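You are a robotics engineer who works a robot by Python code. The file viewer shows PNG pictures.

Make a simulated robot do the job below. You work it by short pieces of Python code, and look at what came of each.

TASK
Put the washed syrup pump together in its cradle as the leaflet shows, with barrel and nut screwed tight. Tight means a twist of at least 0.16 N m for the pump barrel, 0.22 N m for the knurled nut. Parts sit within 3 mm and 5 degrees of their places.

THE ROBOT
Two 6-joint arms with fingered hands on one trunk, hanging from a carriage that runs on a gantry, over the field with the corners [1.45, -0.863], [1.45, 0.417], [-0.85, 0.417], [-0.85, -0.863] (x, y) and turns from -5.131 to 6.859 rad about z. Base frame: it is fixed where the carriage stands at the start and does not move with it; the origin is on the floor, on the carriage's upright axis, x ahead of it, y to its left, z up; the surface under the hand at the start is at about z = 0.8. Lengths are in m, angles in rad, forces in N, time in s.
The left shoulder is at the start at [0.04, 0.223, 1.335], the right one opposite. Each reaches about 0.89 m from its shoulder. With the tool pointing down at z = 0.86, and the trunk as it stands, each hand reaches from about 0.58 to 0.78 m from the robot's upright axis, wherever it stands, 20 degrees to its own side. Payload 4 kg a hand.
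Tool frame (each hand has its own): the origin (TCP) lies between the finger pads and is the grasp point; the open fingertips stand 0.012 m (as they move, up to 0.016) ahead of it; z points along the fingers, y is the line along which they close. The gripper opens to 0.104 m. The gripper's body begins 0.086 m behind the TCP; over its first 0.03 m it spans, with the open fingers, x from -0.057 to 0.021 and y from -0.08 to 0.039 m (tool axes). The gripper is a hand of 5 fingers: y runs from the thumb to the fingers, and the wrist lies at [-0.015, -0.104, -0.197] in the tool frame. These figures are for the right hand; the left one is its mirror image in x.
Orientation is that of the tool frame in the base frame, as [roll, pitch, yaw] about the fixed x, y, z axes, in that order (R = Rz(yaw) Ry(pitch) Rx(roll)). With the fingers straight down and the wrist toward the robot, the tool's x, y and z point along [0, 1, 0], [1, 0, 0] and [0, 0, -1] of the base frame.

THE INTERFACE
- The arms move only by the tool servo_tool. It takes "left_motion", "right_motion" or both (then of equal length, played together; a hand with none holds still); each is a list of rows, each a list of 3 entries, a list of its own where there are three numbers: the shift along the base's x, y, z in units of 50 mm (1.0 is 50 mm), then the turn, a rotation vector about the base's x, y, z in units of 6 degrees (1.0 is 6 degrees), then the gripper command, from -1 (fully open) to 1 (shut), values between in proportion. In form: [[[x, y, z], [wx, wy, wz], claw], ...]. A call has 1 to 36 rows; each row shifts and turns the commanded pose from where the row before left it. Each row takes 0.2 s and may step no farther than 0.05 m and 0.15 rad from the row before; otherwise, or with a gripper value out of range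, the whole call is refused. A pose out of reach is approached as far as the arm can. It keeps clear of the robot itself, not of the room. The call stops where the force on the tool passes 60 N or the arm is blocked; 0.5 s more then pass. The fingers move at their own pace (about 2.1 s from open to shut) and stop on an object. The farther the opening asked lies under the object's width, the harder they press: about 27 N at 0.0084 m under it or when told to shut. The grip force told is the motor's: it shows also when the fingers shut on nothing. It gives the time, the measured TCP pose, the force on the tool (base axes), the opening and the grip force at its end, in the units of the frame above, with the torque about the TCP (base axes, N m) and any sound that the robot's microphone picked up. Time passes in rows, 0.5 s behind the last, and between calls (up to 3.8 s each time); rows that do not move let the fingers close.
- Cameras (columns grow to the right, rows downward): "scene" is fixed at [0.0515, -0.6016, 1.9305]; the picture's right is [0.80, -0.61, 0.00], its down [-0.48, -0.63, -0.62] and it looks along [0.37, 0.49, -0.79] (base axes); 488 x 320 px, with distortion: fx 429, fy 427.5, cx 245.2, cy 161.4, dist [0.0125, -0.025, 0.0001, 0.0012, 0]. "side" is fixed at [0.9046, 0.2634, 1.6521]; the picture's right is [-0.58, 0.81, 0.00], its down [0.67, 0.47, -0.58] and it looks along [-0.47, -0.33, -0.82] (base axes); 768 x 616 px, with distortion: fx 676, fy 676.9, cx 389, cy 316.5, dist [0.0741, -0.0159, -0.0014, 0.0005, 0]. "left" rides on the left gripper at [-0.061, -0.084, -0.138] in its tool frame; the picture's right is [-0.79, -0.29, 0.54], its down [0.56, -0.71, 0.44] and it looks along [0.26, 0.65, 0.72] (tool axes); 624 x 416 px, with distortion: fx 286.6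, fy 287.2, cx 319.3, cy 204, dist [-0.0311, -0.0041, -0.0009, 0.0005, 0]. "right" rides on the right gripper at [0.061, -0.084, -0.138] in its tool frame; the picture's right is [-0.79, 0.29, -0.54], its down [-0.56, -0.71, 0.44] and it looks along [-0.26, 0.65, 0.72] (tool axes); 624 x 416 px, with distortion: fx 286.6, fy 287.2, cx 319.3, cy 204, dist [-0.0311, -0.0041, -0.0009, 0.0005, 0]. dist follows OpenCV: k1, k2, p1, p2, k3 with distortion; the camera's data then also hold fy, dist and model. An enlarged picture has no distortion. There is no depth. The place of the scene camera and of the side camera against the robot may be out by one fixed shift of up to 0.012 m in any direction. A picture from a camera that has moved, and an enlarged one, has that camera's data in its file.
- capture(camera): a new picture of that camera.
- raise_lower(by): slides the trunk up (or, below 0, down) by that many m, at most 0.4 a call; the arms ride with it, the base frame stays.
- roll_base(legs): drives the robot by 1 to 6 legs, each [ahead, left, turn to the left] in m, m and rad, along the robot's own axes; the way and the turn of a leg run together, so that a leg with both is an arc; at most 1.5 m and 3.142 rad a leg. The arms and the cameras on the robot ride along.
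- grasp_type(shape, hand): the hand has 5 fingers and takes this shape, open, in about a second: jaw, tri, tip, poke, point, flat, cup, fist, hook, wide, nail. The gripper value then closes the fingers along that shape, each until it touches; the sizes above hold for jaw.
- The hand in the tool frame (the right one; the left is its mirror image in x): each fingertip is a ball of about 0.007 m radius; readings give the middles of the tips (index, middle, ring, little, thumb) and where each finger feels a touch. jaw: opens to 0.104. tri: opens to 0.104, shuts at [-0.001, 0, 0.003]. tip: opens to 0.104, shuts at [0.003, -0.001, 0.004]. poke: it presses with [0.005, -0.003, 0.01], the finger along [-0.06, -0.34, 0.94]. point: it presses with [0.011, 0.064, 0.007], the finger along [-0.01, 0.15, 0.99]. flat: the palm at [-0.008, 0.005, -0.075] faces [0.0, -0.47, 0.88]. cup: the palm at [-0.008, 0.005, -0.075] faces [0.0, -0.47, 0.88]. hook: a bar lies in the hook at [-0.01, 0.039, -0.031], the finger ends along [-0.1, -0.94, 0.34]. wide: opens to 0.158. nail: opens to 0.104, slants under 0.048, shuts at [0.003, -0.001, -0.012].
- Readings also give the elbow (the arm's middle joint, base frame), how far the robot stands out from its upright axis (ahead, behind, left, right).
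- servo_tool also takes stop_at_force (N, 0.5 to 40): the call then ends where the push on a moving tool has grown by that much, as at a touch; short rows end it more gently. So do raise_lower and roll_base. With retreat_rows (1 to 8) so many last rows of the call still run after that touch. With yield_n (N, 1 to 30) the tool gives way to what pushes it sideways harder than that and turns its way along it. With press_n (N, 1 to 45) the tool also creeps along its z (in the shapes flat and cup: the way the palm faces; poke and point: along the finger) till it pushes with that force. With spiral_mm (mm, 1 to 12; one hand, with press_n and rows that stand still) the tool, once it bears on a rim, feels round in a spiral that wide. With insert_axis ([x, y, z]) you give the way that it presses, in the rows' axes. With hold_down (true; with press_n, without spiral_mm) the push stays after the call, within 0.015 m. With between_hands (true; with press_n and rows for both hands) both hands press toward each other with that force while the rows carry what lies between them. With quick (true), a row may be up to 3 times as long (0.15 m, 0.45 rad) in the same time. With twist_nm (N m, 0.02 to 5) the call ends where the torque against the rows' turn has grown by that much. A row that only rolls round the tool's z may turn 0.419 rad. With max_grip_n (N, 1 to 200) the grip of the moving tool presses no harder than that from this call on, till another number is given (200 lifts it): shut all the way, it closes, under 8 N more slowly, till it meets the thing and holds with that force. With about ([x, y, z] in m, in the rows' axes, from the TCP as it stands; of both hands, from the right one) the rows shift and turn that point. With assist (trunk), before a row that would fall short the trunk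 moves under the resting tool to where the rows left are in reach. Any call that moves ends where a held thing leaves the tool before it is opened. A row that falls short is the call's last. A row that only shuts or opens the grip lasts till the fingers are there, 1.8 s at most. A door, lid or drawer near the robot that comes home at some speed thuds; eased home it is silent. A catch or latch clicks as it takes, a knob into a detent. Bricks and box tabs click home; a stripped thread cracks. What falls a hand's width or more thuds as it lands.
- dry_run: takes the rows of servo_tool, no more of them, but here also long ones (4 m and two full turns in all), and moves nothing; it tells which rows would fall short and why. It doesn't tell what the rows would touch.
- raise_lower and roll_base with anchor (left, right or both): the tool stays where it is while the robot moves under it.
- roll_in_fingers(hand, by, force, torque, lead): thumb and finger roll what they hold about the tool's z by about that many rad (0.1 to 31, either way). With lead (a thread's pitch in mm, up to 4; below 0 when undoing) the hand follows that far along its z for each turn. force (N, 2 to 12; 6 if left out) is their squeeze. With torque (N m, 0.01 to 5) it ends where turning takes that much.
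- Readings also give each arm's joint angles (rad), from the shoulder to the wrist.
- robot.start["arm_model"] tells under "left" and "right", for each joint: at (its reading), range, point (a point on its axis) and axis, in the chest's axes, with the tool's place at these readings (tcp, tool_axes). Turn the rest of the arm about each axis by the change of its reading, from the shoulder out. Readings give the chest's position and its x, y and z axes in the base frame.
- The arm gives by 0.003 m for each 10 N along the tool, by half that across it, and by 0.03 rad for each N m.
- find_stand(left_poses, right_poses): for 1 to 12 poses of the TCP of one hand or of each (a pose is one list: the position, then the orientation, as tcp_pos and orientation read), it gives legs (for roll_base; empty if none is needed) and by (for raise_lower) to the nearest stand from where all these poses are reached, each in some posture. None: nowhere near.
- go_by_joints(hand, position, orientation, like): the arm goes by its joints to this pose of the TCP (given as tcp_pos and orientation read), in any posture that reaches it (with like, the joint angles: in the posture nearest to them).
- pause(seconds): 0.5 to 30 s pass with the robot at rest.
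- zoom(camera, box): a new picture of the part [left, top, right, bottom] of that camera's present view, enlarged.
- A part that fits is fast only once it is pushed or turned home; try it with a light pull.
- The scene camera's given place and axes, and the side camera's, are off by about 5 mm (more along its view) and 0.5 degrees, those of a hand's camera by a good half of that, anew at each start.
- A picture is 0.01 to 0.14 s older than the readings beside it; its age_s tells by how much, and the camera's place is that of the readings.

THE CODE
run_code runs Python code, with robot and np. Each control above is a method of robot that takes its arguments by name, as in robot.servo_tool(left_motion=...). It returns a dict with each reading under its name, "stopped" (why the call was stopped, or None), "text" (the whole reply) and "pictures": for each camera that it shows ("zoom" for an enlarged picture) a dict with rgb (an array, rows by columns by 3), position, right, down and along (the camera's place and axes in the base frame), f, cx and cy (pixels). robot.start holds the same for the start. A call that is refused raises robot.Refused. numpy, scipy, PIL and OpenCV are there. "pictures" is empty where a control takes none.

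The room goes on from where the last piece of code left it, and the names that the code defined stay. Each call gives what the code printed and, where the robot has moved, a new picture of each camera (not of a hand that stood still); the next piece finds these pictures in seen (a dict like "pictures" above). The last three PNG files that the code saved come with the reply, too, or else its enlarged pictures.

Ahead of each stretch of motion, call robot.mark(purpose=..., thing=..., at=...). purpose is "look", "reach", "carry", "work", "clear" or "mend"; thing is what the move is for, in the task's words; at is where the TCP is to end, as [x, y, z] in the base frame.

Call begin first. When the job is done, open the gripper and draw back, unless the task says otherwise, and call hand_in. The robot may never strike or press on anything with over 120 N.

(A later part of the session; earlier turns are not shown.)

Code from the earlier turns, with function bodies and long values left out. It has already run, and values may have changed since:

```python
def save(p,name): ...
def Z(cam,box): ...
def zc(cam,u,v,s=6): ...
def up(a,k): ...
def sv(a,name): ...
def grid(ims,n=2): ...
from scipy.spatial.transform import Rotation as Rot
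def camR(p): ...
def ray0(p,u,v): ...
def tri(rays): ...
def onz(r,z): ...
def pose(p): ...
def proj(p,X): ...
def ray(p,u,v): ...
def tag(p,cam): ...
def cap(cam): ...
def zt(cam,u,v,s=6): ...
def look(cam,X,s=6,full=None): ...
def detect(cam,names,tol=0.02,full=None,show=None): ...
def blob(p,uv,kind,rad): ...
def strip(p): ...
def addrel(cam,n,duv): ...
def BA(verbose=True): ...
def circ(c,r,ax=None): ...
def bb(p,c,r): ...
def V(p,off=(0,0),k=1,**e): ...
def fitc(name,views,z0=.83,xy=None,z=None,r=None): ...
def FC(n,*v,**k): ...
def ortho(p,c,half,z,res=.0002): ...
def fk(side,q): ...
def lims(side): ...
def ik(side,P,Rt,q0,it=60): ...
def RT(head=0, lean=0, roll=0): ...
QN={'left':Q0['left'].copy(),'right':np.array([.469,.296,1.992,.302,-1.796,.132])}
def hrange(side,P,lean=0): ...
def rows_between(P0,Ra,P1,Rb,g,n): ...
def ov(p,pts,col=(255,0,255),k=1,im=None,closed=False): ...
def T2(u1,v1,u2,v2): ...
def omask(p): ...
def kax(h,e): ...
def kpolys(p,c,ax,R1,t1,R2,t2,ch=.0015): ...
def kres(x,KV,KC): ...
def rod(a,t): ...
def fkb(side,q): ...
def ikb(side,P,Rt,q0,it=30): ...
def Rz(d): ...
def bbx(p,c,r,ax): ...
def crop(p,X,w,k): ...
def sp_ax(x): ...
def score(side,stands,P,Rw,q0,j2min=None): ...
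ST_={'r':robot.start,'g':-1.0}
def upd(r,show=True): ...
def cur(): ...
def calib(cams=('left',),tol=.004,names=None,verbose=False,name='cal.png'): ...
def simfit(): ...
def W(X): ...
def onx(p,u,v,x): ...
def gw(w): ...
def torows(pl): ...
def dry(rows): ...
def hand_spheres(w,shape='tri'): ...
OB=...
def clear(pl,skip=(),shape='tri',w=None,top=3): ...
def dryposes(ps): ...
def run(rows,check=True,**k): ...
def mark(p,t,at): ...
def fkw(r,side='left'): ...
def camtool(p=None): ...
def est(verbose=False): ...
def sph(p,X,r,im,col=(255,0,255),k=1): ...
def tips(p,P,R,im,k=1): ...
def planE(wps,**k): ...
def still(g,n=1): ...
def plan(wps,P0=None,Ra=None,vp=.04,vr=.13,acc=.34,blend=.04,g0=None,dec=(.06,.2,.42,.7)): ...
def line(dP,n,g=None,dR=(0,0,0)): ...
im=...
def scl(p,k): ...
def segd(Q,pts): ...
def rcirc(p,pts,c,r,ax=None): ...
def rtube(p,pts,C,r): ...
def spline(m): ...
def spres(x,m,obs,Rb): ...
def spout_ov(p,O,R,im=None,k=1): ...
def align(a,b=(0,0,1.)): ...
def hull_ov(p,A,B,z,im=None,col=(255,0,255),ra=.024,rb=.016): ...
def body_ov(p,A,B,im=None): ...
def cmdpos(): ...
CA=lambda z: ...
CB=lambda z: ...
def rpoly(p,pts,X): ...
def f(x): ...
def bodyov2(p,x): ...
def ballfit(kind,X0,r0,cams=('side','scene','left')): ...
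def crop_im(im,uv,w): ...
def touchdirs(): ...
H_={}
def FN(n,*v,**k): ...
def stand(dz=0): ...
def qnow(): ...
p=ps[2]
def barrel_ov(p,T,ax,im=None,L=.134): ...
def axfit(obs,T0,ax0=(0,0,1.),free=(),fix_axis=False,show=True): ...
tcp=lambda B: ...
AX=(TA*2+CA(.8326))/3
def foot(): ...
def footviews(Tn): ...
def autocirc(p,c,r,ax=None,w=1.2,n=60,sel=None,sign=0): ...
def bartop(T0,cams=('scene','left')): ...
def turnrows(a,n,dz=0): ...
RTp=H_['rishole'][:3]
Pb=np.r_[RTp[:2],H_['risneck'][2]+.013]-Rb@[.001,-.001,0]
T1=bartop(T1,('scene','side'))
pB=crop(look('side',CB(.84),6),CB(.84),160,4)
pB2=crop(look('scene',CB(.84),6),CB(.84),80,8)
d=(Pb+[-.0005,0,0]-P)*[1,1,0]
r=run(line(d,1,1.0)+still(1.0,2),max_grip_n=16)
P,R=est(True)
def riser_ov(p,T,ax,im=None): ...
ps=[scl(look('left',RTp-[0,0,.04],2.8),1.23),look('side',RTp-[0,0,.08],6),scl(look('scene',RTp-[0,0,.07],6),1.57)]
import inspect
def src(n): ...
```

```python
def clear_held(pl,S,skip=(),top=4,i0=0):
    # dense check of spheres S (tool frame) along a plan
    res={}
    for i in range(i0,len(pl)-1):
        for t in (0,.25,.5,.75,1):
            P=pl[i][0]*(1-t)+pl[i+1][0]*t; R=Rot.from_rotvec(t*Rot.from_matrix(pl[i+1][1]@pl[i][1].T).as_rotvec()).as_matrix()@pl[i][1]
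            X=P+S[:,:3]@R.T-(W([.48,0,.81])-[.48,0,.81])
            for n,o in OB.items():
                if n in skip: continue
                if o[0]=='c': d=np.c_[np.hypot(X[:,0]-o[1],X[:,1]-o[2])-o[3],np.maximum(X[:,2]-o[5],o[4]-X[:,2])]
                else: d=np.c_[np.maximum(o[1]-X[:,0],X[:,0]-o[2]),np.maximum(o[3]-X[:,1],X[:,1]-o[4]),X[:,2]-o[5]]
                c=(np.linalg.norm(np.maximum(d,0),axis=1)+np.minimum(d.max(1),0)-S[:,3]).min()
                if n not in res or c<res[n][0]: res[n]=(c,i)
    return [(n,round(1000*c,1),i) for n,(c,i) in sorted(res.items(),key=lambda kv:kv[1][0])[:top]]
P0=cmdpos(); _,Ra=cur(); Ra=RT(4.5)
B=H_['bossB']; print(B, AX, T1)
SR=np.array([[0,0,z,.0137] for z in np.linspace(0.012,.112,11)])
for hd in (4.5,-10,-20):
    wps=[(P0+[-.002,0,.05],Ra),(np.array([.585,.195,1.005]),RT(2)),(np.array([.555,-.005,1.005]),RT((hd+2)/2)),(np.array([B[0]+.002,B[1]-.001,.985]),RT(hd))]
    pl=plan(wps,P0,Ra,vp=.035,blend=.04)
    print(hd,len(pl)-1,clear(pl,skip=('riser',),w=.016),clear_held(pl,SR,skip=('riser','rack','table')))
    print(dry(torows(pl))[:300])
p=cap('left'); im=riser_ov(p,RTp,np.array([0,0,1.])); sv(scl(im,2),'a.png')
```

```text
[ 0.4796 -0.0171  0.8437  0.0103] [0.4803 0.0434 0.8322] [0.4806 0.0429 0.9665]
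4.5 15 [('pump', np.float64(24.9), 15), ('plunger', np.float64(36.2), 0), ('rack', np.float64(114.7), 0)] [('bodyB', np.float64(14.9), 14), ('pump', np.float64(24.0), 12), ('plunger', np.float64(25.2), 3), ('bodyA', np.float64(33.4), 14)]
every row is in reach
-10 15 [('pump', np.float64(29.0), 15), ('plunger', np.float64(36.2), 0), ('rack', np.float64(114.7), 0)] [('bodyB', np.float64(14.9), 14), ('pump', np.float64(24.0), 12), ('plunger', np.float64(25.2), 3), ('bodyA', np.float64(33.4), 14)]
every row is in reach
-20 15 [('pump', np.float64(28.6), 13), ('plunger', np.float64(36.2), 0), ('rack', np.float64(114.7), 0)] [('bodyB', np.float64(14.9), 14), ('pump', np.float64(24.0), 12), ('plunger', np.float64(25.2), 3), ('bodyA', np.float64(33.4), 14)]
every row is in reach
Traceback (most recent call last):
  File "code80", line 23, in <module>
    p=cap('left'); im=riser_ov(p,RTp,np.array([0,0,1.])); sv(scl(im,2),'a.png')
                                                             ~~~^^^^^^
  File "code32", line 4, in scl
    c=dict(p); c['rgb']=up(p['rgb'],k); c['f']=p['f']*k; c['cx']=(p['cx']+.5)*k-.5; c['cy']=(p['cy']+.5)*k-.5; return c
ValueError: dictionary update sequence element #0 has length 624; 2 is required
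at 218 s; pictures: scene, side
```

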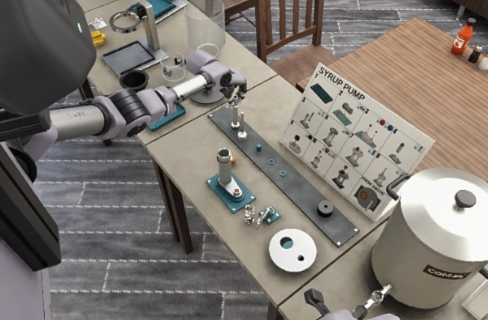

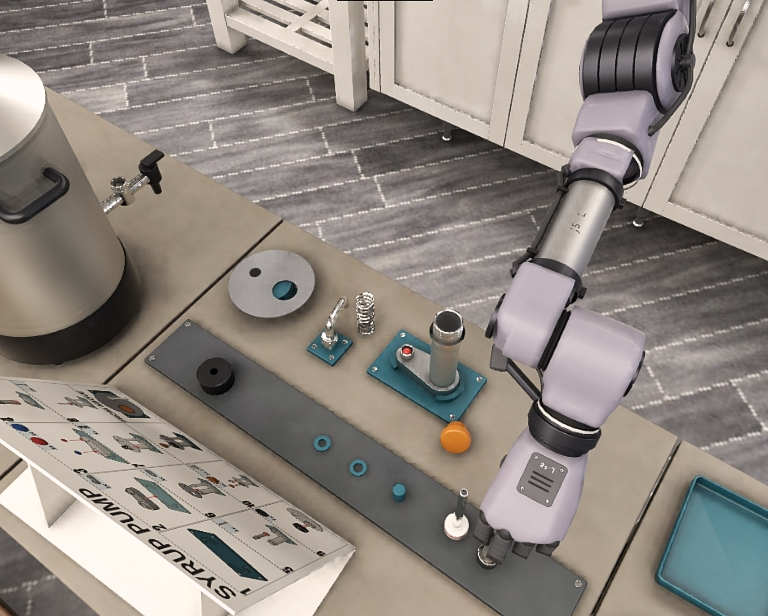

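```python
hd=-10
wps=[(P0+[-.001,0,.068],Ra),(np.array([.585,.195,1.005]),RT(2)),(np.array([.555,-.005,1.0]),RT((hd+2)/2)),(np.array([B[0],B[1],.982]),RT(hd))]
pl=plan(wps,P0,Ra,vp=.03,blend=.03,acc=.25)
print(len(pl)-1,clear(pl,skip=('riser',),w=.016),clear_held(pl,SR,skip=('riser','rack','table')))
mark('carry','riser',pl[-1][0])
run(torows(pl))
```

```text
18 [('pump', np.float64(26.5), 18), ('plunger', np.float64(36.2), 0), ('rack', np.float64(114.7), 0)] [('bodyB', np.float64(11.9), 17), ('pump', np.float64(22.8), 15), ('plunger', np.float64(25.2), 4), ('bodyA', np.float64(30.8), 17)]
t 222.2 stopped None | P [ 0.4809 -0.0164  0.9835] head -9.7 z [ 0.001 -0.004 -1.   ] F [0.1, -0.1, -0.8] T [0.03, 0.03, 0.02] w 0.0084 gf 15.8
    left_touch: [[-0.0052, 0.0098, 0.0028], [0.0061, 0.0077, 0.005], -, -, [0.0003, -0.006, 0.0033]]
    left joints allow a turn about the tool's z of: [1.92, -1.92]
at 222 s; pictures: scene, left, side
```

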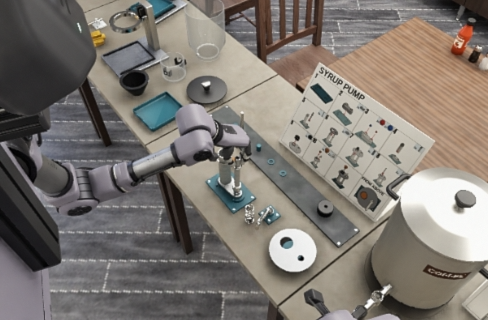

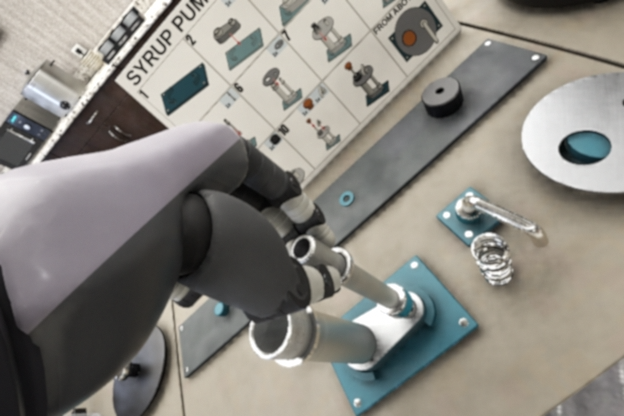

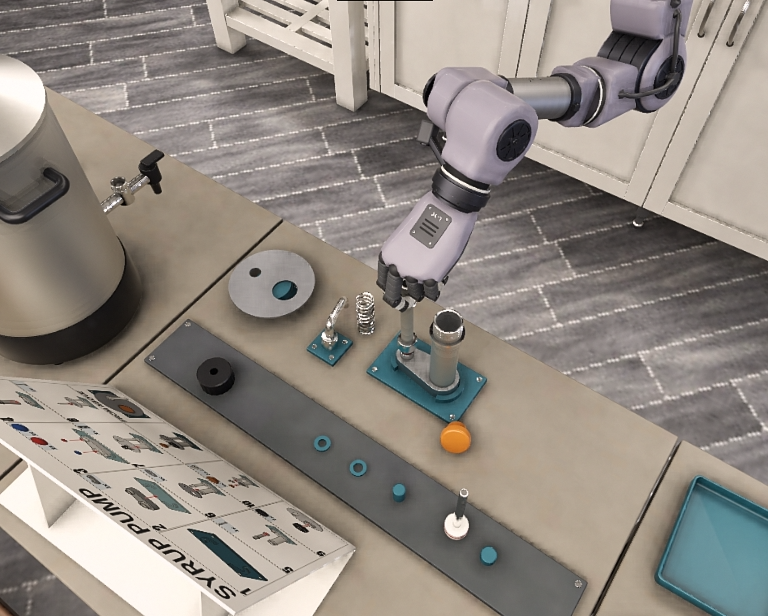

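```python
calib(('left',),name=None)
Pc=cmdpos(); Pe,Re=est(True); print(Pc,Pe,Re[:,2])
z=np.array([0,0,1.])
Tn=Pe+[0,0.001,.019]
pF=look('left',Tn-[0,0,.14],6); pT=look('left',Tn-[0,0,.015],6)
pS=look('side',Tn-[0,0,.14],6); pC=look('scene',Tn-[0,0,.14],6)
def bov(p,im): return ov(p,circ(B[:3],.0103),(0,255,0),1,im,True)
pS2=crop(pS,Tn-[0,0,.14],208,3); pC2=crop(pC,Tn-[0,0,.14],156,4)
sv(grid([bov(pF,riser_ov(pF,Tn,z)),riser_ov(pT,Tn,z),pF['rgb'],pT['rgb']],2),'a.png')
sv(grid([bov(pS2,riser_ov(pS2,Tn,z)),bov(pC2,riser_ov(pC2,Tn,z)),pS2['rgb'],pC2['rgb']],2),'b.png')
```

```text
le c1 [ 0.3 -0.1]; le c2 [ 0.2 -0.4]; le c3 [ 0.7 -0.6]; le p3 [ 0.3 -0.1]; le p4 [ 0.2 -0. ]; le r1 [-0.1  0.4]; le r4 [ 1.7 -0.2]; 
resid mm rms 0.1 [('r3', 'scene', None, np.float64(0.51)), ('c4', 'left', ('left', 3), np.float64(0.25)), ('blue', 'scene', None, np.float64(0.25)), ('r1', 'left', ('left', 3), np.float64(0.24)), ('p3', 'scene', None, np.float64(0.21))]
read [ 0.4809 -0.0164  0.9835] fk [ 0.4802 -0.016   0.9825] cam [ 0.481  -0.0162  0.9814]
[ 0.48   -0.0171  0.9821] [ 0.481  -0.0162  0.9814] [-0.0006 -0.0036 -1.    ]
at 222 s; pictures: scene, side, a.png, b.png
```

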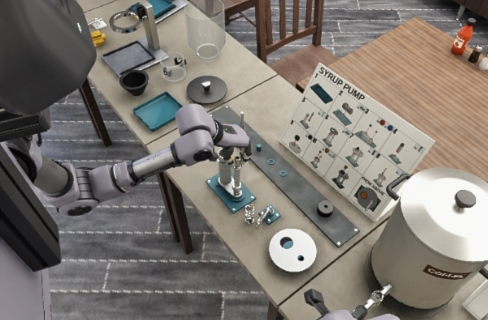

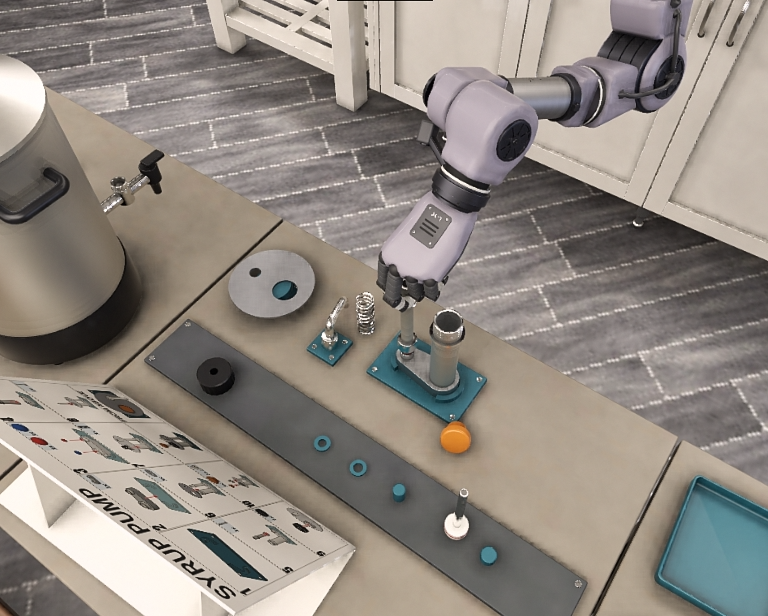

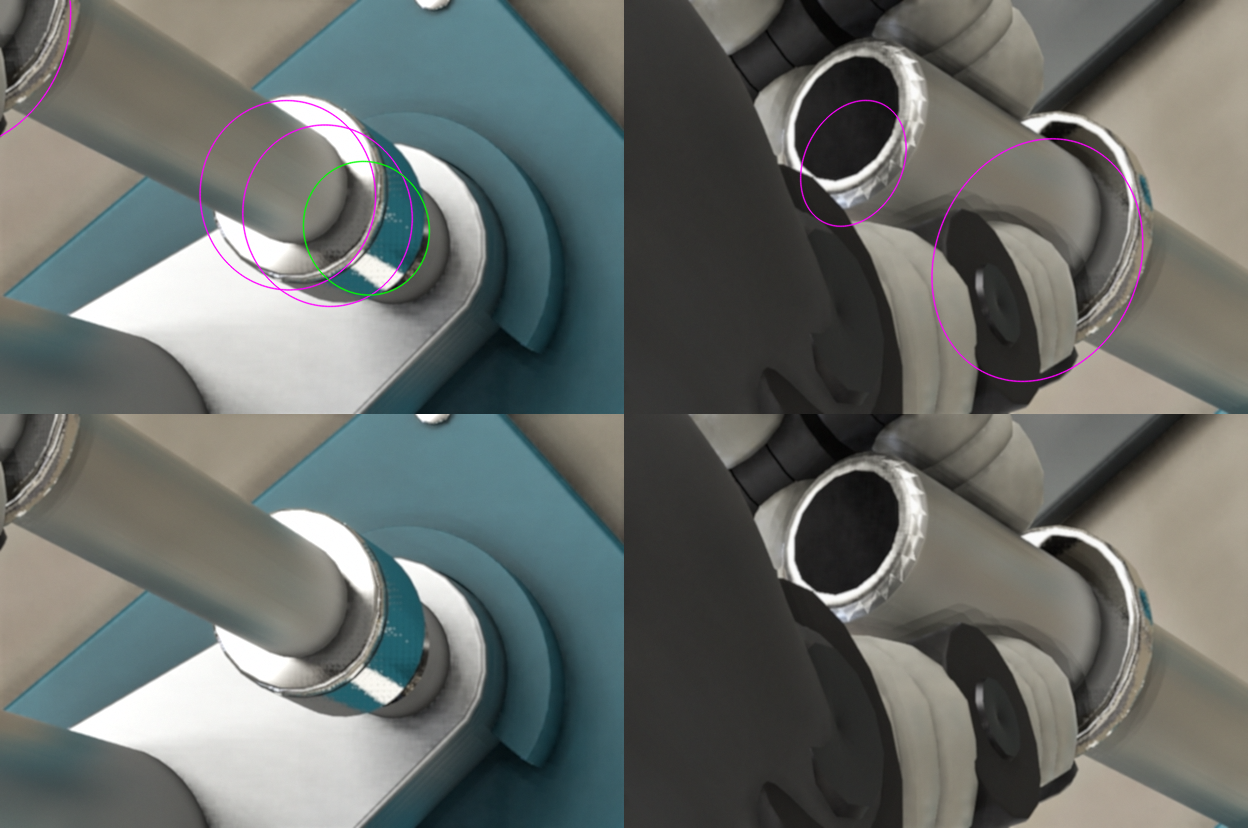

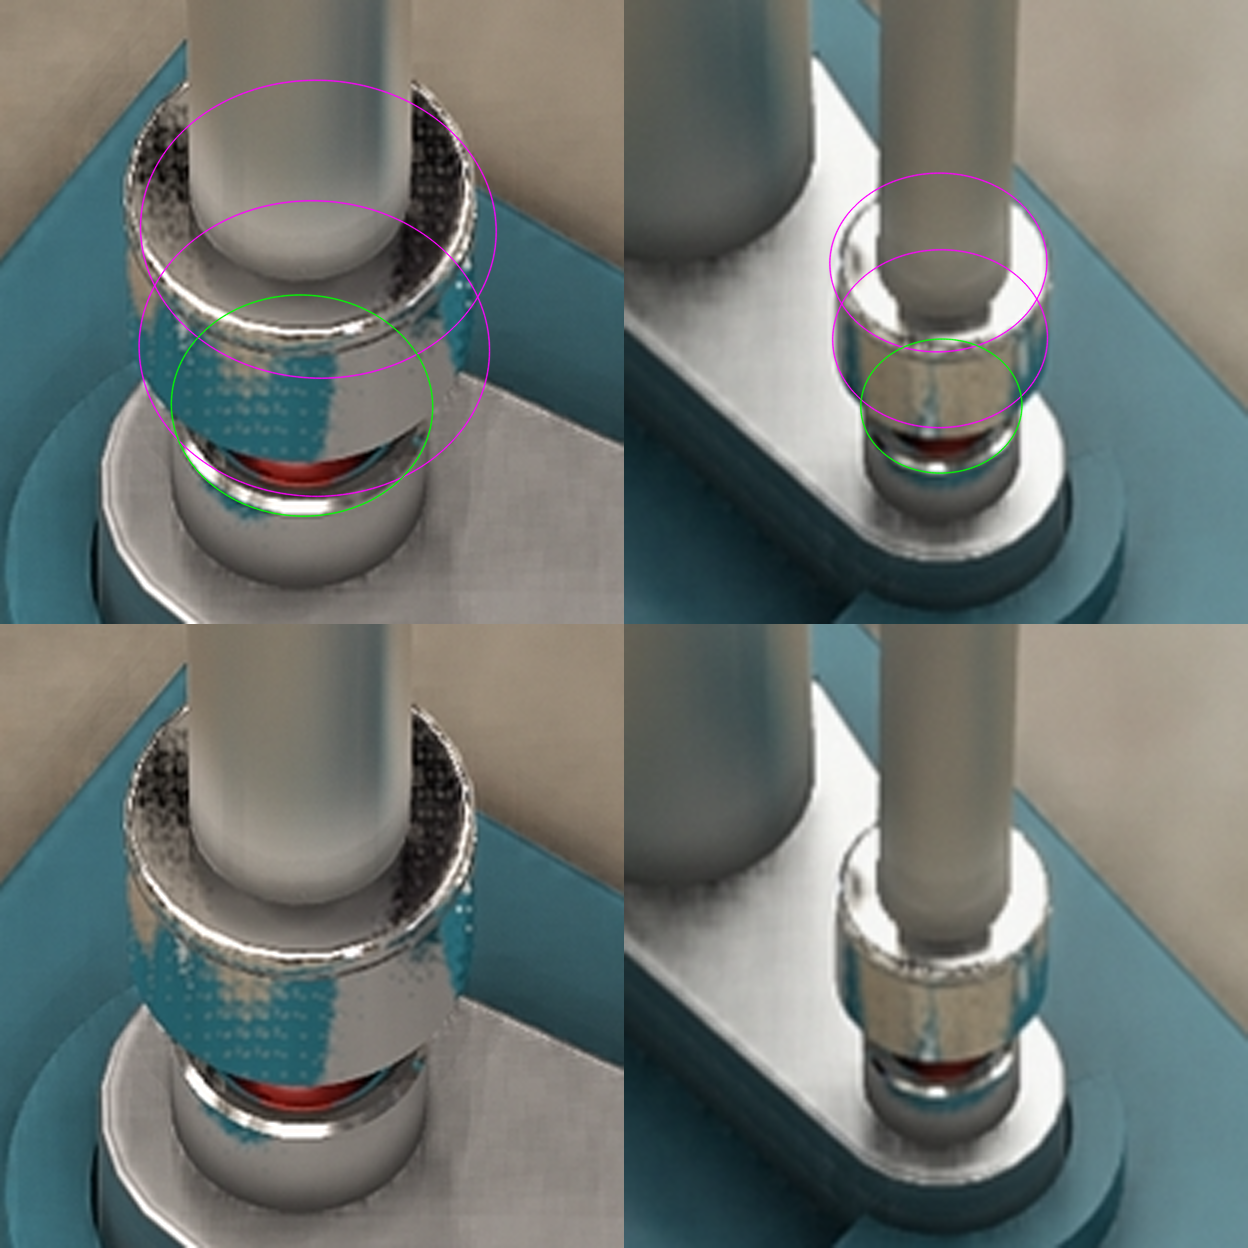

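```python
obs=[(pF,(0,0),('dF','rF'),[(285,96),(320,100),(350,118),(375,150),(386,195),(378,235),(350,268),(310,284),(270,282),(235,262),(218,225)]),
(pF,(0,0),('dB','rB'),[(424,215),(415,260),(390,290),(355,302)]),
(pS2,(0,0),('dF','rF'),[(125,200),(150,275),(220,325),(300,340),(390,318),(450,265),(475,190),(450,115),(160,110)]),
(pS2,(0,0),('dB','rB'),[(160,410),(230,453),(300,463),(380,447),(440,402)]),
(pC2,(624,0),('dF','rF'),[(838,262),(860,315),(940,346),(1020,320),(1050,258),(1030,210),(860,205)]),
(pC2,(624,0),('dB','rB'),[(900,432),(940,438),(990,430),(1030,400),(860,400)]),
(pT,(624,0),(0,'ri'),[(797,140),(810,95),(840,63),(872,55),(897,75),(900,115),(880,160),(845,180),(810,175)]),
(pT,(624,0),(.033,.013),[(1050,113),(1100,128),(1135,170),(1147,220),(1135,280),(1100,325)]),
(pF,(0,0),('side',.03,.13,'rt'),[(100,7),(200,65),(300,122),(20,110),(120,165),(240,227)]),
(pS2,(0,0),('side',.03,.13,'rt'),[(187,10),(189,180),(411,10),(411,180)]),
(pC2,(624,0),('side',.03,.13,'rt'),[(880,10),(880,200),(1017,10),(1012,200)])]
T,a,fr=axfit(obs,Tn,free=(('dF',.1278),('rF',.0136),('dB',.1448),('rB',.0136),('ri',.006),('rt',.008)))
F=T-a*fr[2]; print('foot',F,'boss',B[:3],'diff mm',((F-B[:3])*1000).round(1))
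# boss check in the same pictures
ob2=[(pS2,(0,0),(0,'r'),[(178,440),(215,490),(300,516),(385,490),(425,445)]),(pC2,(624,0),(0,'r'),[(870,440),(900,467),(942,476),(990,464),(1015,437)]),
(pS2,(0,0),(.0112,'r'),[(175,495),(215,558),(300,586),(385,556),(424,495)]),(pC2,(624,0),(.0112,'r'),[(867,475),(895,512),(942,523),(990,510),(1018,475)]),
(pF,(0,0),(.0112,'r'),[(435,200),(450,235),(440,275),(410,300),(380,303)])]
Bn,_,_=axfit(ob2,B[:3],fix_axis=True,free=(('r',.0103),)); print(((F-Bn)*1000).round(1))
sv(grid([bov(pF,riser_ov(pF,T,a)),riser_ov(pT,T,a),bov(pS2,riser_ov(pS2,T,a))[100:514],bov(pC2,riser_ov(pC2,T,a))[100:514]],2),'a.png')
```

```text
top [ 0.4843 -0.0172  1.0011] axis deg [1.86 0.05] {'dF': np.float64(126.2), 'rF': np.float64(13.46), 'dB': np.float64(144.82), 'rB': np.float64(13.48), 'ri': np.float64(6.2), 'rt': np.float64(8.32)} rms 0.44
   [('le', 0.28, 0.52), ('le', 0.04, 0.18), ('si', -0.06, 0.22), ('si', 0.0, 0.24), ('sc', -0.19, 0.47), ('sc', -0.08, 0.3), ('le', -0.01, 0.21), ('le', 0.34, 0.58), ('le', -0.26, 0.66), ('si', 0.13, 0.18), ('sc', -0.06, 0.19)]
foot [ 0.4796 -0.0173  0.8564] boss [ 0.4796 -0.0171  0.8437] diff mm [-0.  -0.2 12.7]
top [ 0.4795 -0.0173  0.8431] axis deg [ 0. -0.] {'r': np.float64(10.07)} rms 0.19
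   [('si', 0.15, 0.11), ('sc', 0.17, 0.11), ('si', -0.22, 0.14), ('sc', -0.0, 0.08), ('le', -0.12, 0.2)]
[ 0.1 -0.  13.3]
at 222 s; pictures: a.png
```

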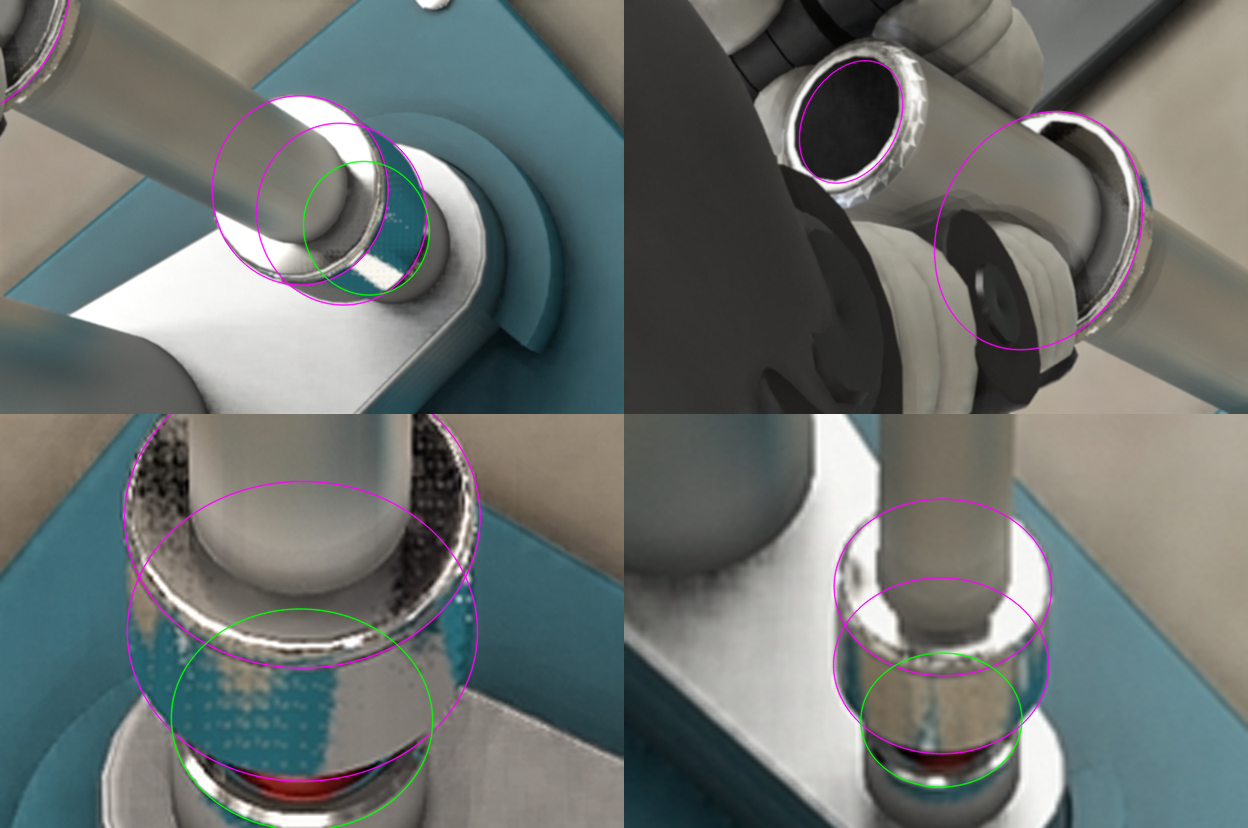

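```python
Ral=align(a); rv=Rot.from_matrix(Ral).as_rotvec(); print(np.degrees(rv))
Pn=F+Ral@(Pe-F)+[Bn[0]-F[0],Bn[1]-F[1],-.009]
mark('carry','riser',Pn+[0,0,-.015])
run(line(Pn-Pe,4,dR=rv))
Tn=np.array([Bn[0],Bn[1],T[2]-.009])
pF=look('left',Tn-[0,0,.14],6); pT=look('left',Tn-[0,0,.015],6)
pS2=crop(look('side',Tn-[0,0,.14],6),Tn-[0,0,.14],208,3); pC2=crop(look('scene',Tn-[0,0,.14],6),Tn-[0,0,.14],156,4)
sv(grid([bov(pF,riser_ov(pF,Tn,z)),riser_ov(pT,Tn,z),bov(pS2,riser_ov(pS2,Tn,z))[100:514],bov(pC2,riser_ov(pC2,Tn,z))[100:514]],2),'a.png')
```

```text
[ 0.0499 -1.856   0.    ]
t 223.5 stopped None | P [ 0.4779 -0.0166  0.974 ] head -10.0 z [ 0.031  0.003 -1.   ] F [0.5, 0.9, -0.9] T [-0.02, -0.03, -0.06] w 0.0084 gf 15.8
    left_touch: [[-0.0045, 0.01, 0.004], [0.0059, 0.0081, 0.0041], -, -, [0.0007, -0.0059, 0.0035]]
    left joints allow a turn about the tool's z of: [1.92, -1.92]
at 223 s; pictures: scene, left, side, a.png
```

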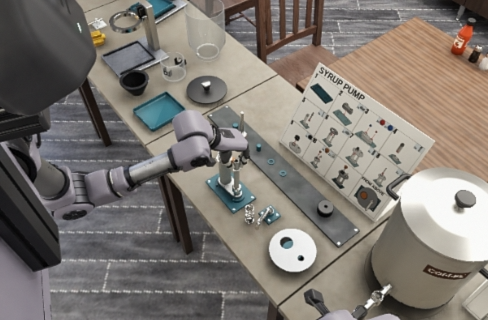

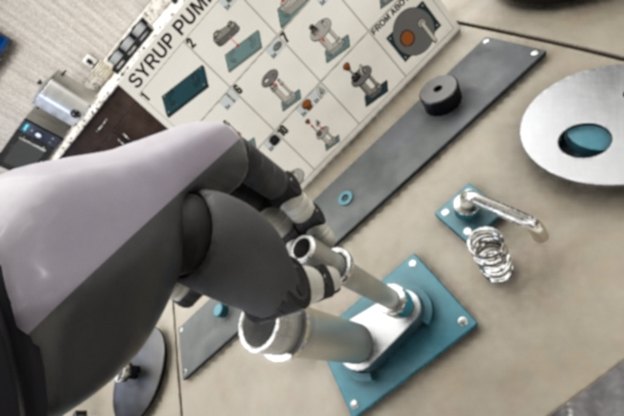

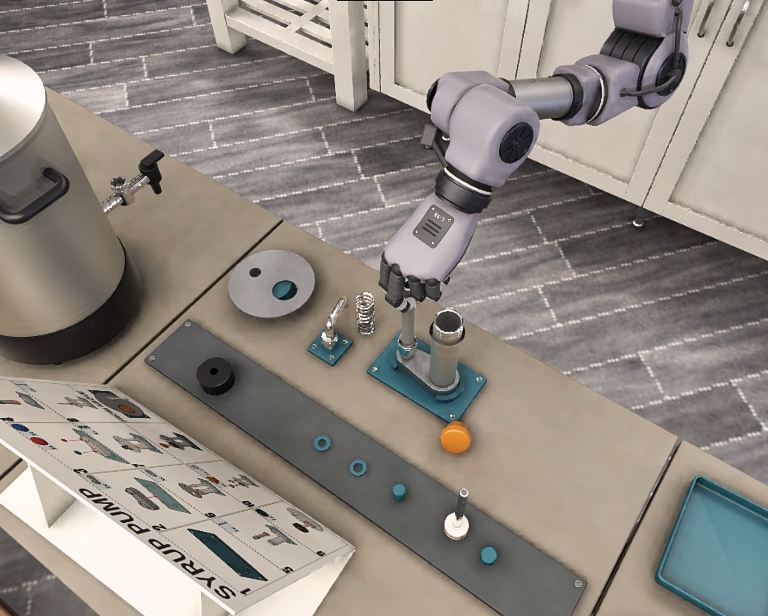

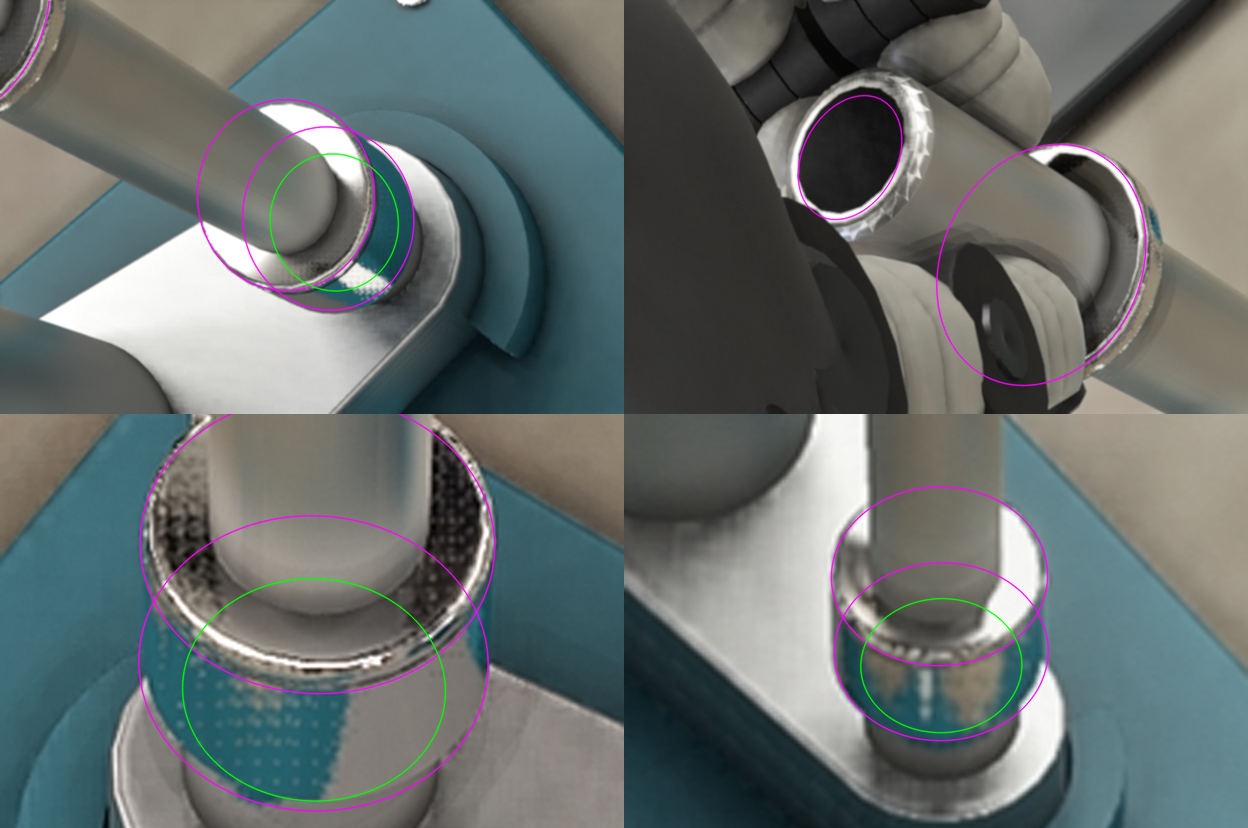

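```python
run(line([0,0,-.018],9),stop_at_force=6)
Pe2,Re2=est(True)
Tn=np.array([Bn[0],Bn[1],.8322+.1448])
def rviews(Tn):
    global pF,pT,pS2,pC2
    pF=look('left',Tn-[0,0,.135],6); pT=look('left',Tn-[0,0,.015],6)
    pS2=crop(look('side',Tn-[0,0,.135],6),Tn-[0,0,.135],208,3); pC2=crop(look('scene',Tn-[0,0,.135],6),Tn-[0,0,.135],156,4)
    sv(grid([riser_ov(pF,Tn,z),riser_ov(pT,Tn,z),riser_ov(pS2,Tn,z)[150:564],riser_ov(pC2,Tn,z)[100:514]],2),'a.png')
rviews(Tn)
```

```text
t 225.6 stopped None | P [ 0.477  -0.0163  0.9583] head -10.0 z [ 0.035  0.006 -0.999] F [-0.9, 1.4, 3.5] T [-0.01, 0.01, 0.01] w 0.0086 gf 15.8
    left_touch: [[-0.0052, 0.0103, 0.0027], [0.0055, 0.0066, 0.0053], -, -, [-0.0002, -0.0061, 0.0033]]
    left joints allow a turn about the tool's z of: [2.094, -2.094]
    heard: snap
read [ 0.477  -0.0163  0.9583] fk [ 0.4765 -0.0165  0.9584] cam [ 0.4757 -0.0165  0.9577]
at 226 s; pictures: scene, left, side, a.png
```

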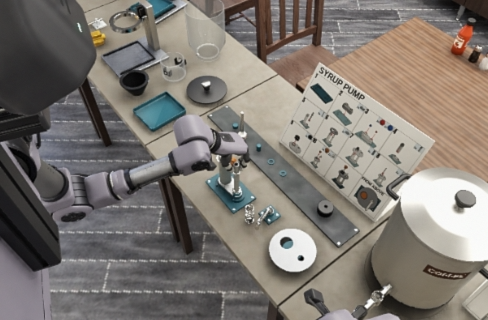

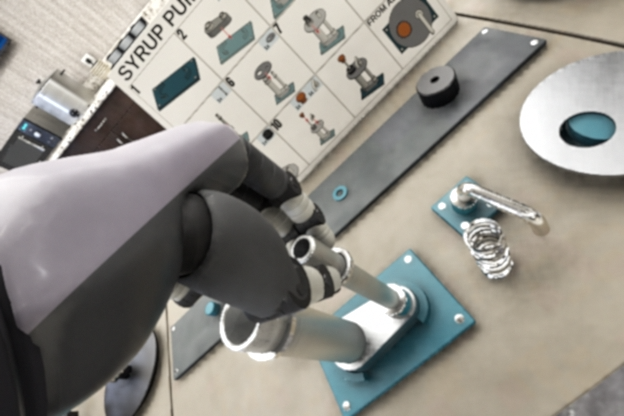

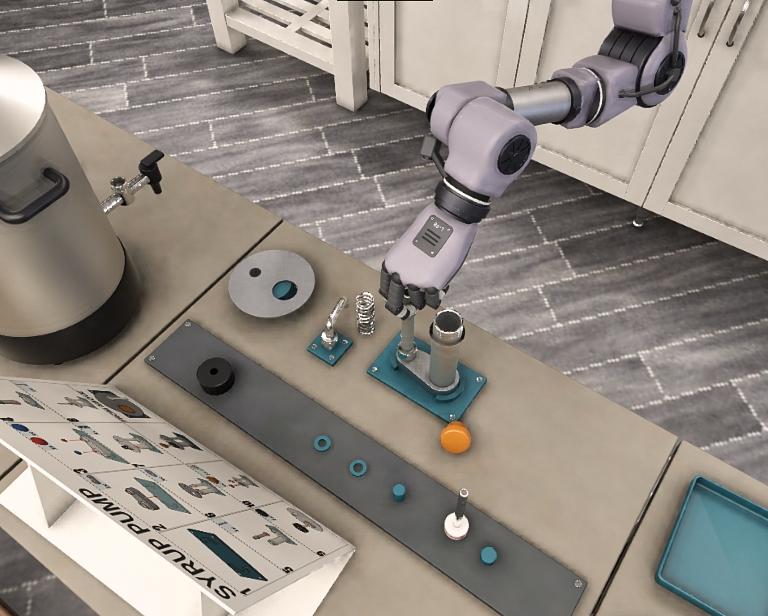

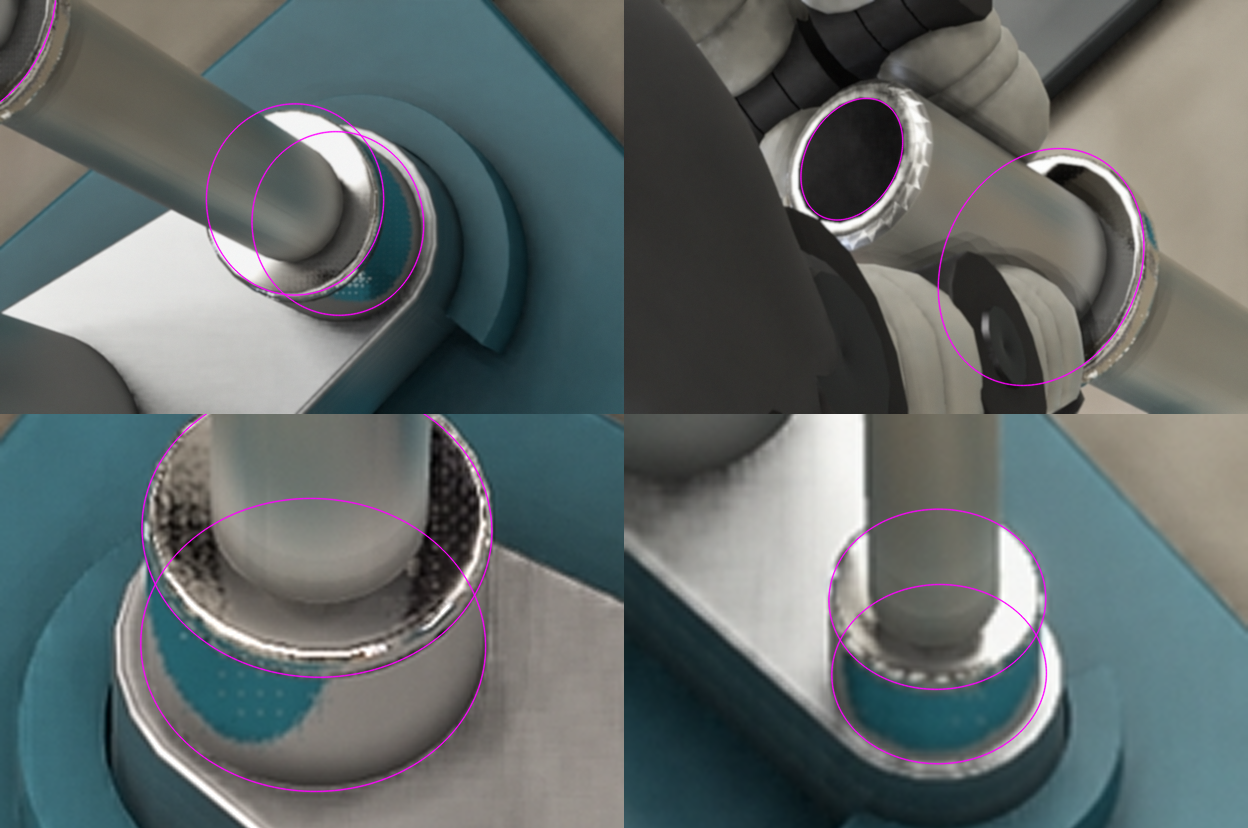

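```python
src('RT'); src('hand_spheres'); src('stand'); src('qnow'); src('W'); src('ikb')
print(stand(), qnow(), QN)
rt_=lambda *a: RT(*a)
cands=np.array([[x,y,h,cz] for x in np.arange(-.16,.061,.02) for y in np.arange(-.2,.121,.02) for h in np.arange(-60,-9,5) for cz in (1.33,1.36,1.39,1.42,1.45)])
print(len(cands))
```

```text
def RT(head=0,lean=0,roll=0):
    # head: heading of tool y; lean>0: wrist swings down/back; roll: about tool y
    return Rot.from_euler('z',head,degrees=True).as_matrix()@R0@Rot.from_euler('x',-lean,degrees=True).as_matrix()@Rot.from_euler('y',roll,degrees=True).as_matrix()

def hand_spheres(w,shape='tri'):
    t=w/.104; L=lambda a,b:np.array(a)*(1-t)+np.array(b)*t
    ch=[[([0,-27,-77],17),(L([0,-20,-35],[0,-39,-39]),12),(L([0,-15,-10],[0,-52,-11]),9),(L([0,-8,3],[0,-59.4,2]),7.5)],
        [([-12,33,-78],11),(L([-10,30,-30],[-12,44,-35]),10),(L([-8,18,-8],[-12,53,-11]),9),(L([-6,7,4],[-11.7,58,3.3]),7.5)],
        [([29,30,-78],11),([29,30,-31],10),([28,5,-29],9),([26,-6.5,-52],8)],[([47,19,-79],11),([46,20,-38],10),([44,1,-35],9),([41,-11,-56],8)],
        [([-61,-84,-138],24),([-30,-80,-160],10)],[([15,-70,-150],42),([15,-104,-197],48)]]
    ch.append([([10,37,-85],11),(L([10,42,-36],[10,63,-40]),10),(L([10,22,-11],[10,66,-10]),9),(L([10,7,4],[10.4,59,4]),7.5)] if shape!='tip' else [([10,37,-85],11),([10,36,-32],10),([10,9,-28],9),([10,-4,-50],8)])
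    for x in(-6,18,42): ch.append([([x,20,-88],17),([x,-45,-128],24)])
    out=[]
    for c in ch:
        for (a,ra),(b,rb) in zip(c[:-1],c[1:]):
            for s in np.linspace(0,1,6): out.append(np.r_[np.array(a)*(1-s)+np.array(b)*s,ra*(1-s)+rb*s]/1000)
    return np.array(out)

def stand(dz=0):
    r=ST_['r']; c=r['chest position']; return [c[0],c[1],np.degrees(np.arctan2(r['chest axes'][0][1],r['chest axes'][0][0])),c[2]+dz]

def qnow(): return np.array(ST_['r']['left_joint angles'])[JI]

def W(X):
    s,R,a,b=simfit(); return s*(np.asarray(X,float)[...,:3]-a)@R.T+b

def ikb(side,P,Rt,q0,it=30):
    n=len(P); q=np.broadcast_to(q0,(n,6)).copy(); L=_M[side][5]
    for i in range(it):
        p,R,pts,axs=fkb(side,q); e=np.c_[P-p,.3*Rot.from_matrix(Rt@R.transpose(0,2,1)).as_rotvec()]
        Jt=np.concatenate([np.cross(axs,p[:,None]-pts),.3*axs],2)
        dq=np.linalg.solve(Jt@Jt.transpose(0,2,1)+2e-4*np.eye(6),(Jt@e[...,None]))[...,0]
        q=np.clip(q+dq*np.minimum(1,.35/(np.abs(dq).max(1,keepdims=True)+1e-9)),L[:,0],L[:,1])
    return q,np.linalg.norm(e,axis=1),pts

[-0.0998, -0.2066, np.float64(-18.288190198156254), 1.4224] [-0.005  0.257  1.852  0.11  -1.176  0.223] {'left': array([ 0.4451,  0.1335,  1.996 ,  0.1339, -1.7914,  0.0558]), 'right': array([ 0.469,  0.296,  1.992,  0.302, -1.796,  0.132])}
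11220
at 226 s; pictures: none, as the robot has not moved
```

```python
import time
t0=time.time()
cands=np.array([[x,y,h,cz] for x in np.arange(-.14,.061,.025) for y in np.arange(-.2,.121,.03) for h in np.arange(-55,-9,7.5) for cz in (1.37,1.40,1.43)])
print(len(cands))
def sc(P,R,c=None):
    c=cands if c is None else c
    return score('left',c,P,R,QN['left'])[0]
def fam(poses,heads,c=None):
    M=np.array([np.min([sc(P,RT(h+dh,0,ro),c) for P,dh,ro in poses],0) for h in heads]); return M.max(0),np.array(heads)[M.argmax(0)]
FAM={}
FAM['lid']=fam([([.4897,-.2627,.825],0,0),([.48,.017,1.0],0,0),([.48,-.2,.99],0,0)],[0,-30,-60]); print(time.time()-t0)
FAM['spring']=fam([([.4607,-.1045,.86],0,0),([.48,.043,1.05],0,0)],[0,-40])
FAM['plP']=fam([([.6416,.168,.915],0,0),([.6416,.168,.96],0,0)],[20,-10])
FAM['plI']=fam([([.48,.043,1.085],0,0)],[0,-30])
FAM['nutP']=fam([([.6582,-.2203,.823],0,0)],[-10,-40]); print(time.time()-t0)
FAM['spout']=fam([([.519,-.128,.822],0,15),([.4795,-.017,1.01],-19,15)],[-40])
FAM['knob']=fam([([.5466,.1064,.823],0,-30),([.48,.043,1.08],0,34)],[-64])
print(time.time()-t0)
for keys in (list(FAM),[k for k in FAM if k!='nutP'],[k for k in FAM if k not in('nutP','knob','spout')],['nutP','plI','spout','knob'],['nutP','plI']):
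    tot=np.min([FAM[k][0] for k in keys],0); print(keys)
    for i in np.argsort(-tot)[:5]: print('  ',cands[i].round(3),{k:(round(float(FAM[k][0][i]),2),int(FAM[k][1][i])) for k in FAM})
```

```text
2079
6.42155647277832
14.73002815246582
16.709123849868774
['lid', 'spring', 'plP', 'plI', 'nutP', 'spout', 'knob']
   [ -0.04   0.01 -47.5    1.43] {'lid': (0.22, -60), 'spring': (0.06, 0), 'plP': (0.72, 20), 'plI': (0.04, 0), 'nutP': (-0.06, -40), 'spout': (0.22, -40), 'knob': (0.02, -64)}
   [ -0.04  -0.08 -32.5    1.4 ] {'lid': (-0.02, -60), 'spring': (-0.12, 0), 'plP': (0.76, 20), 'plI': (0.05, 0), 'nutP': (0.17, -40), 'spout': (0.11, -40), 'knob': (0.01, -64)}
   [ -0.015  -0.08  -32.5     1.43 ] {'lid': (-0.09, -60), 'spring': (-0.17, 0), 'plP': (0.81, 20), 'plI': (0.05, 0), 'nutP': (0.16, -40), 'spout': (0.06, -40), 'knob': (0.01, -64)}
   [ -0.04  -0.05 -32.5    1.4 ] {'lid': (-0.11, -60), 'spring': (0.12, -40), 'plP': (0.77, -10), 'plI': (0.11, 0), 'nutP': (-0.2, -40), 'spout': (0.0, -40), 'knob': (0.0, -64)}
   [  0.01   0.07 -47.5    1.43] {'lid': (-0.21, -60), 'spring': (-0.07, -40), 'plP': (0.6, 20), 'plI': (0.09, 0), 'nutP': (-0.05, -40), 'spout': (-0.03, -40), 'knob': (-0.0, -64)}
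['lid', 'spring', 'plP', 'plI', 'spout', 'knob']
   [ -0.115   0.1   -47.5     1.37 ] {'lid': (0.29, -60), 'spring': (0.26, -40), 'plP': (0.86, -10), 'plI': (0.21, -30), 'nutP': (-1.0, -10), 'spout': (0.35, -40), 'knob': (0.18, -64)}
   [ -0.09   0.1  -47.5    1.4 ] {'lid': (0.24, -60), 'spring': (0.24, -40), 'plP': (0.82, -10), 'plI': (0.19, -30), 'nutP': (-1.0, -10), 'spout': (0.28, -40), 'knob': (0.18, -64)}
   [ -0.09   0.1  -55.     1.43] {'lid': (0.31, -60), 'spring': (0.26, 0), 'plP': (0.74, 20), 'plI': (0.19, 0), 'nutP': (-1.0, -10), 'spout': (0.39, -40), 'knob': (0.16, -64)}
   [ -0.115   0.07  -40.      1.37 ] {'lid': (0.18, -60), 'spring': (0.2, -40), 'plP': (0.84, -10), 'plI': (0.24, -30), 'nutP': (-1.0, -10), 'spout': (0.19, -40), 'knob': (0.15, -64)}
   [ -0.09   0.04 -40.     1.4 ] {'lid': (0.14, -60), 'spring': (0.19, -40), 'plP': (0.81, -10), 'plI': (0.19, -30), 'nutP': (-1.0, -10), 'spout': (0.18, -40), 'knob': (0.15, -64)}
['lid', 'spring', 'plP', 'plI']
   [ -0.14  -0.11 -32.5    1.43] {'lid': (0.4, -60), 'spring': (0.49, -40), 'plP': (0.52, -10), 'plI': (0.4, -30), 'nutP': (-1.0, -10), 'spout': (0.51, -40), 'knob': (-1.0, -64)}
   [ -0.115  -0.2   -25.      1.43 ] {'lid': (0.4, -60), 'spring': (0.52, -40), 'plP': (0.4, 20), 'plI': (0.37, 0), 'nutP': (-1.0, -10), 'spout': (0.52, -40), 'knob': (-1.0, -64)}
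   [ -0.14  -0.2  -25.     1.37] {'lid': (0.44, -60), 'spring': (0.42, 0), 'plP': (0.47, 20), 'plI': (0.37, 0), 'nutP': (-1.0, -10), 'spout': (0.49, -40), 'knob': (-1.0, -64)}
   [ -0.14  -0.17 -25.     1.4 ] {'lid': (0.36, -60), 'spring': (0.54, -40), 'plP': (0.39, 20), 'plI': (0.45, -30), 'nutP': (-1.0, -10), 'spout': (0.49, -40), 'knob': (-1.0, -64)}
   [ -0.14  -0.14 -32.5    1.43] {'lid': (0.5, -60), 'spring': (0.44, 0), 'plP': (0.47, 20), 'plI': (0.36, 0), 'nutP': (-1.0, -10), 'spout': (0.52, -40), 'knob': (-1.0, -64)}
['nutP', 'plI', 'spout', 'knob']
   [ -0.015  -0.08  -32.5     1.43 ] {'lid': (-0.09, -60), 'spring': (-0.17, 0), 'plP': (0.81, 20), 'plI': (0.05, 0), 'nutP': (0.16, -40), 'spout': (0.06, -40), 'knob': (0.01, -64)}
   [ -0.04  -0.08 -32.5    1.4 ] {'lid': (-0.02, -60), 'spring': (-0.12, 0), 'plP': (0.76, 20), 'plI': (0.05, 0), 'nutP': (0.17, -40), 'spout': (0.11, -40), 'knob': (0.01, -64)}
   [  0.01   0.07 -47.5    1.43] {'lid': (-0.21, -60), 'spring': (-0.07, -40), 'plP': (0.6, 20), 'plI': (0.09, 0), 'nutP': (-0.05, -40), 'spout': (-0.03, -40), 'knob': (-0.0, -64)}
   [ -0.04   0.01 -47.5    1.43] {'lid': (0.22, -60), 'spring': (0.06, 0), 'plP': (0.72, 20), 'plI': (0.04, 0), 'nutP': (-0.06, -40), 'spout': (0.22, -40), 'knob': (0.02, -64)}
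   [ -0.04  -0.08 -25.     1.37] {'lid': (-0.3, -60), 'spring': (-0.02, -40), 'plP': (0.83, -10), 'plI': (0.08, 0), 'nutP': (-0.01, -40), 'spout': (-0.15, -40), 'knob': (0.0, -64)}
['nutP', 'plI']
   [ -0.04  -0.17 -17.5    1.37] {'lid': (-0.2, -60), 'spring': (0.22, -40), 'plP': (0.88, -10), 'plI': (0.15, 0), 'nutP': (0.14, -40), 'spout': (-0.03, -40), 'knob': (-1.0, -64)}
   [ -0.015  -0.2   -10.      1.37 ] {'lid': (-0.4, -60), 'spring': (0.06, -40), 'plP': (0.81, -10), 'plI': (0.18, -30), 'nutP': (0.13, -40), 'spout': (-0.19, -40), 'knob': (-1.0, -64)}
   [ -0.04  -0.2  -17.5    1.37] {'lid': (-0.1, -60), 'spring': (-0.06, 0), 'plP': (0.85, -10), 'plI': (0.13, 0), 'nutP': (0.27, -40), 'spout': (0.11, -40), 'knob': (-1.0, -64)}
   [ -0.015  -0.17  -17.5     1.4  ] {'lid': (-0.25, -60), 'spring': (0.18, -40), 'plP': (0.81, -10), 'plI': (0.12, 0), 'nutP': (0.18, -40), 'spout': (-0.06, -40), 'knob': (-1.0, -64)}
   [  0.01  -0.2  -10.     1.4 ] {'lid': (-1.0, 0), 'spring': (0.03, -40), 'plP': (0.87, -10), 'plI': (0.14, 0), 'nutP': (0.1, -40), 'spout': (-0.2, -40), 'knob': (-1.0, -64)}
at 226 s; pictures: none, as the robot has not moved
```

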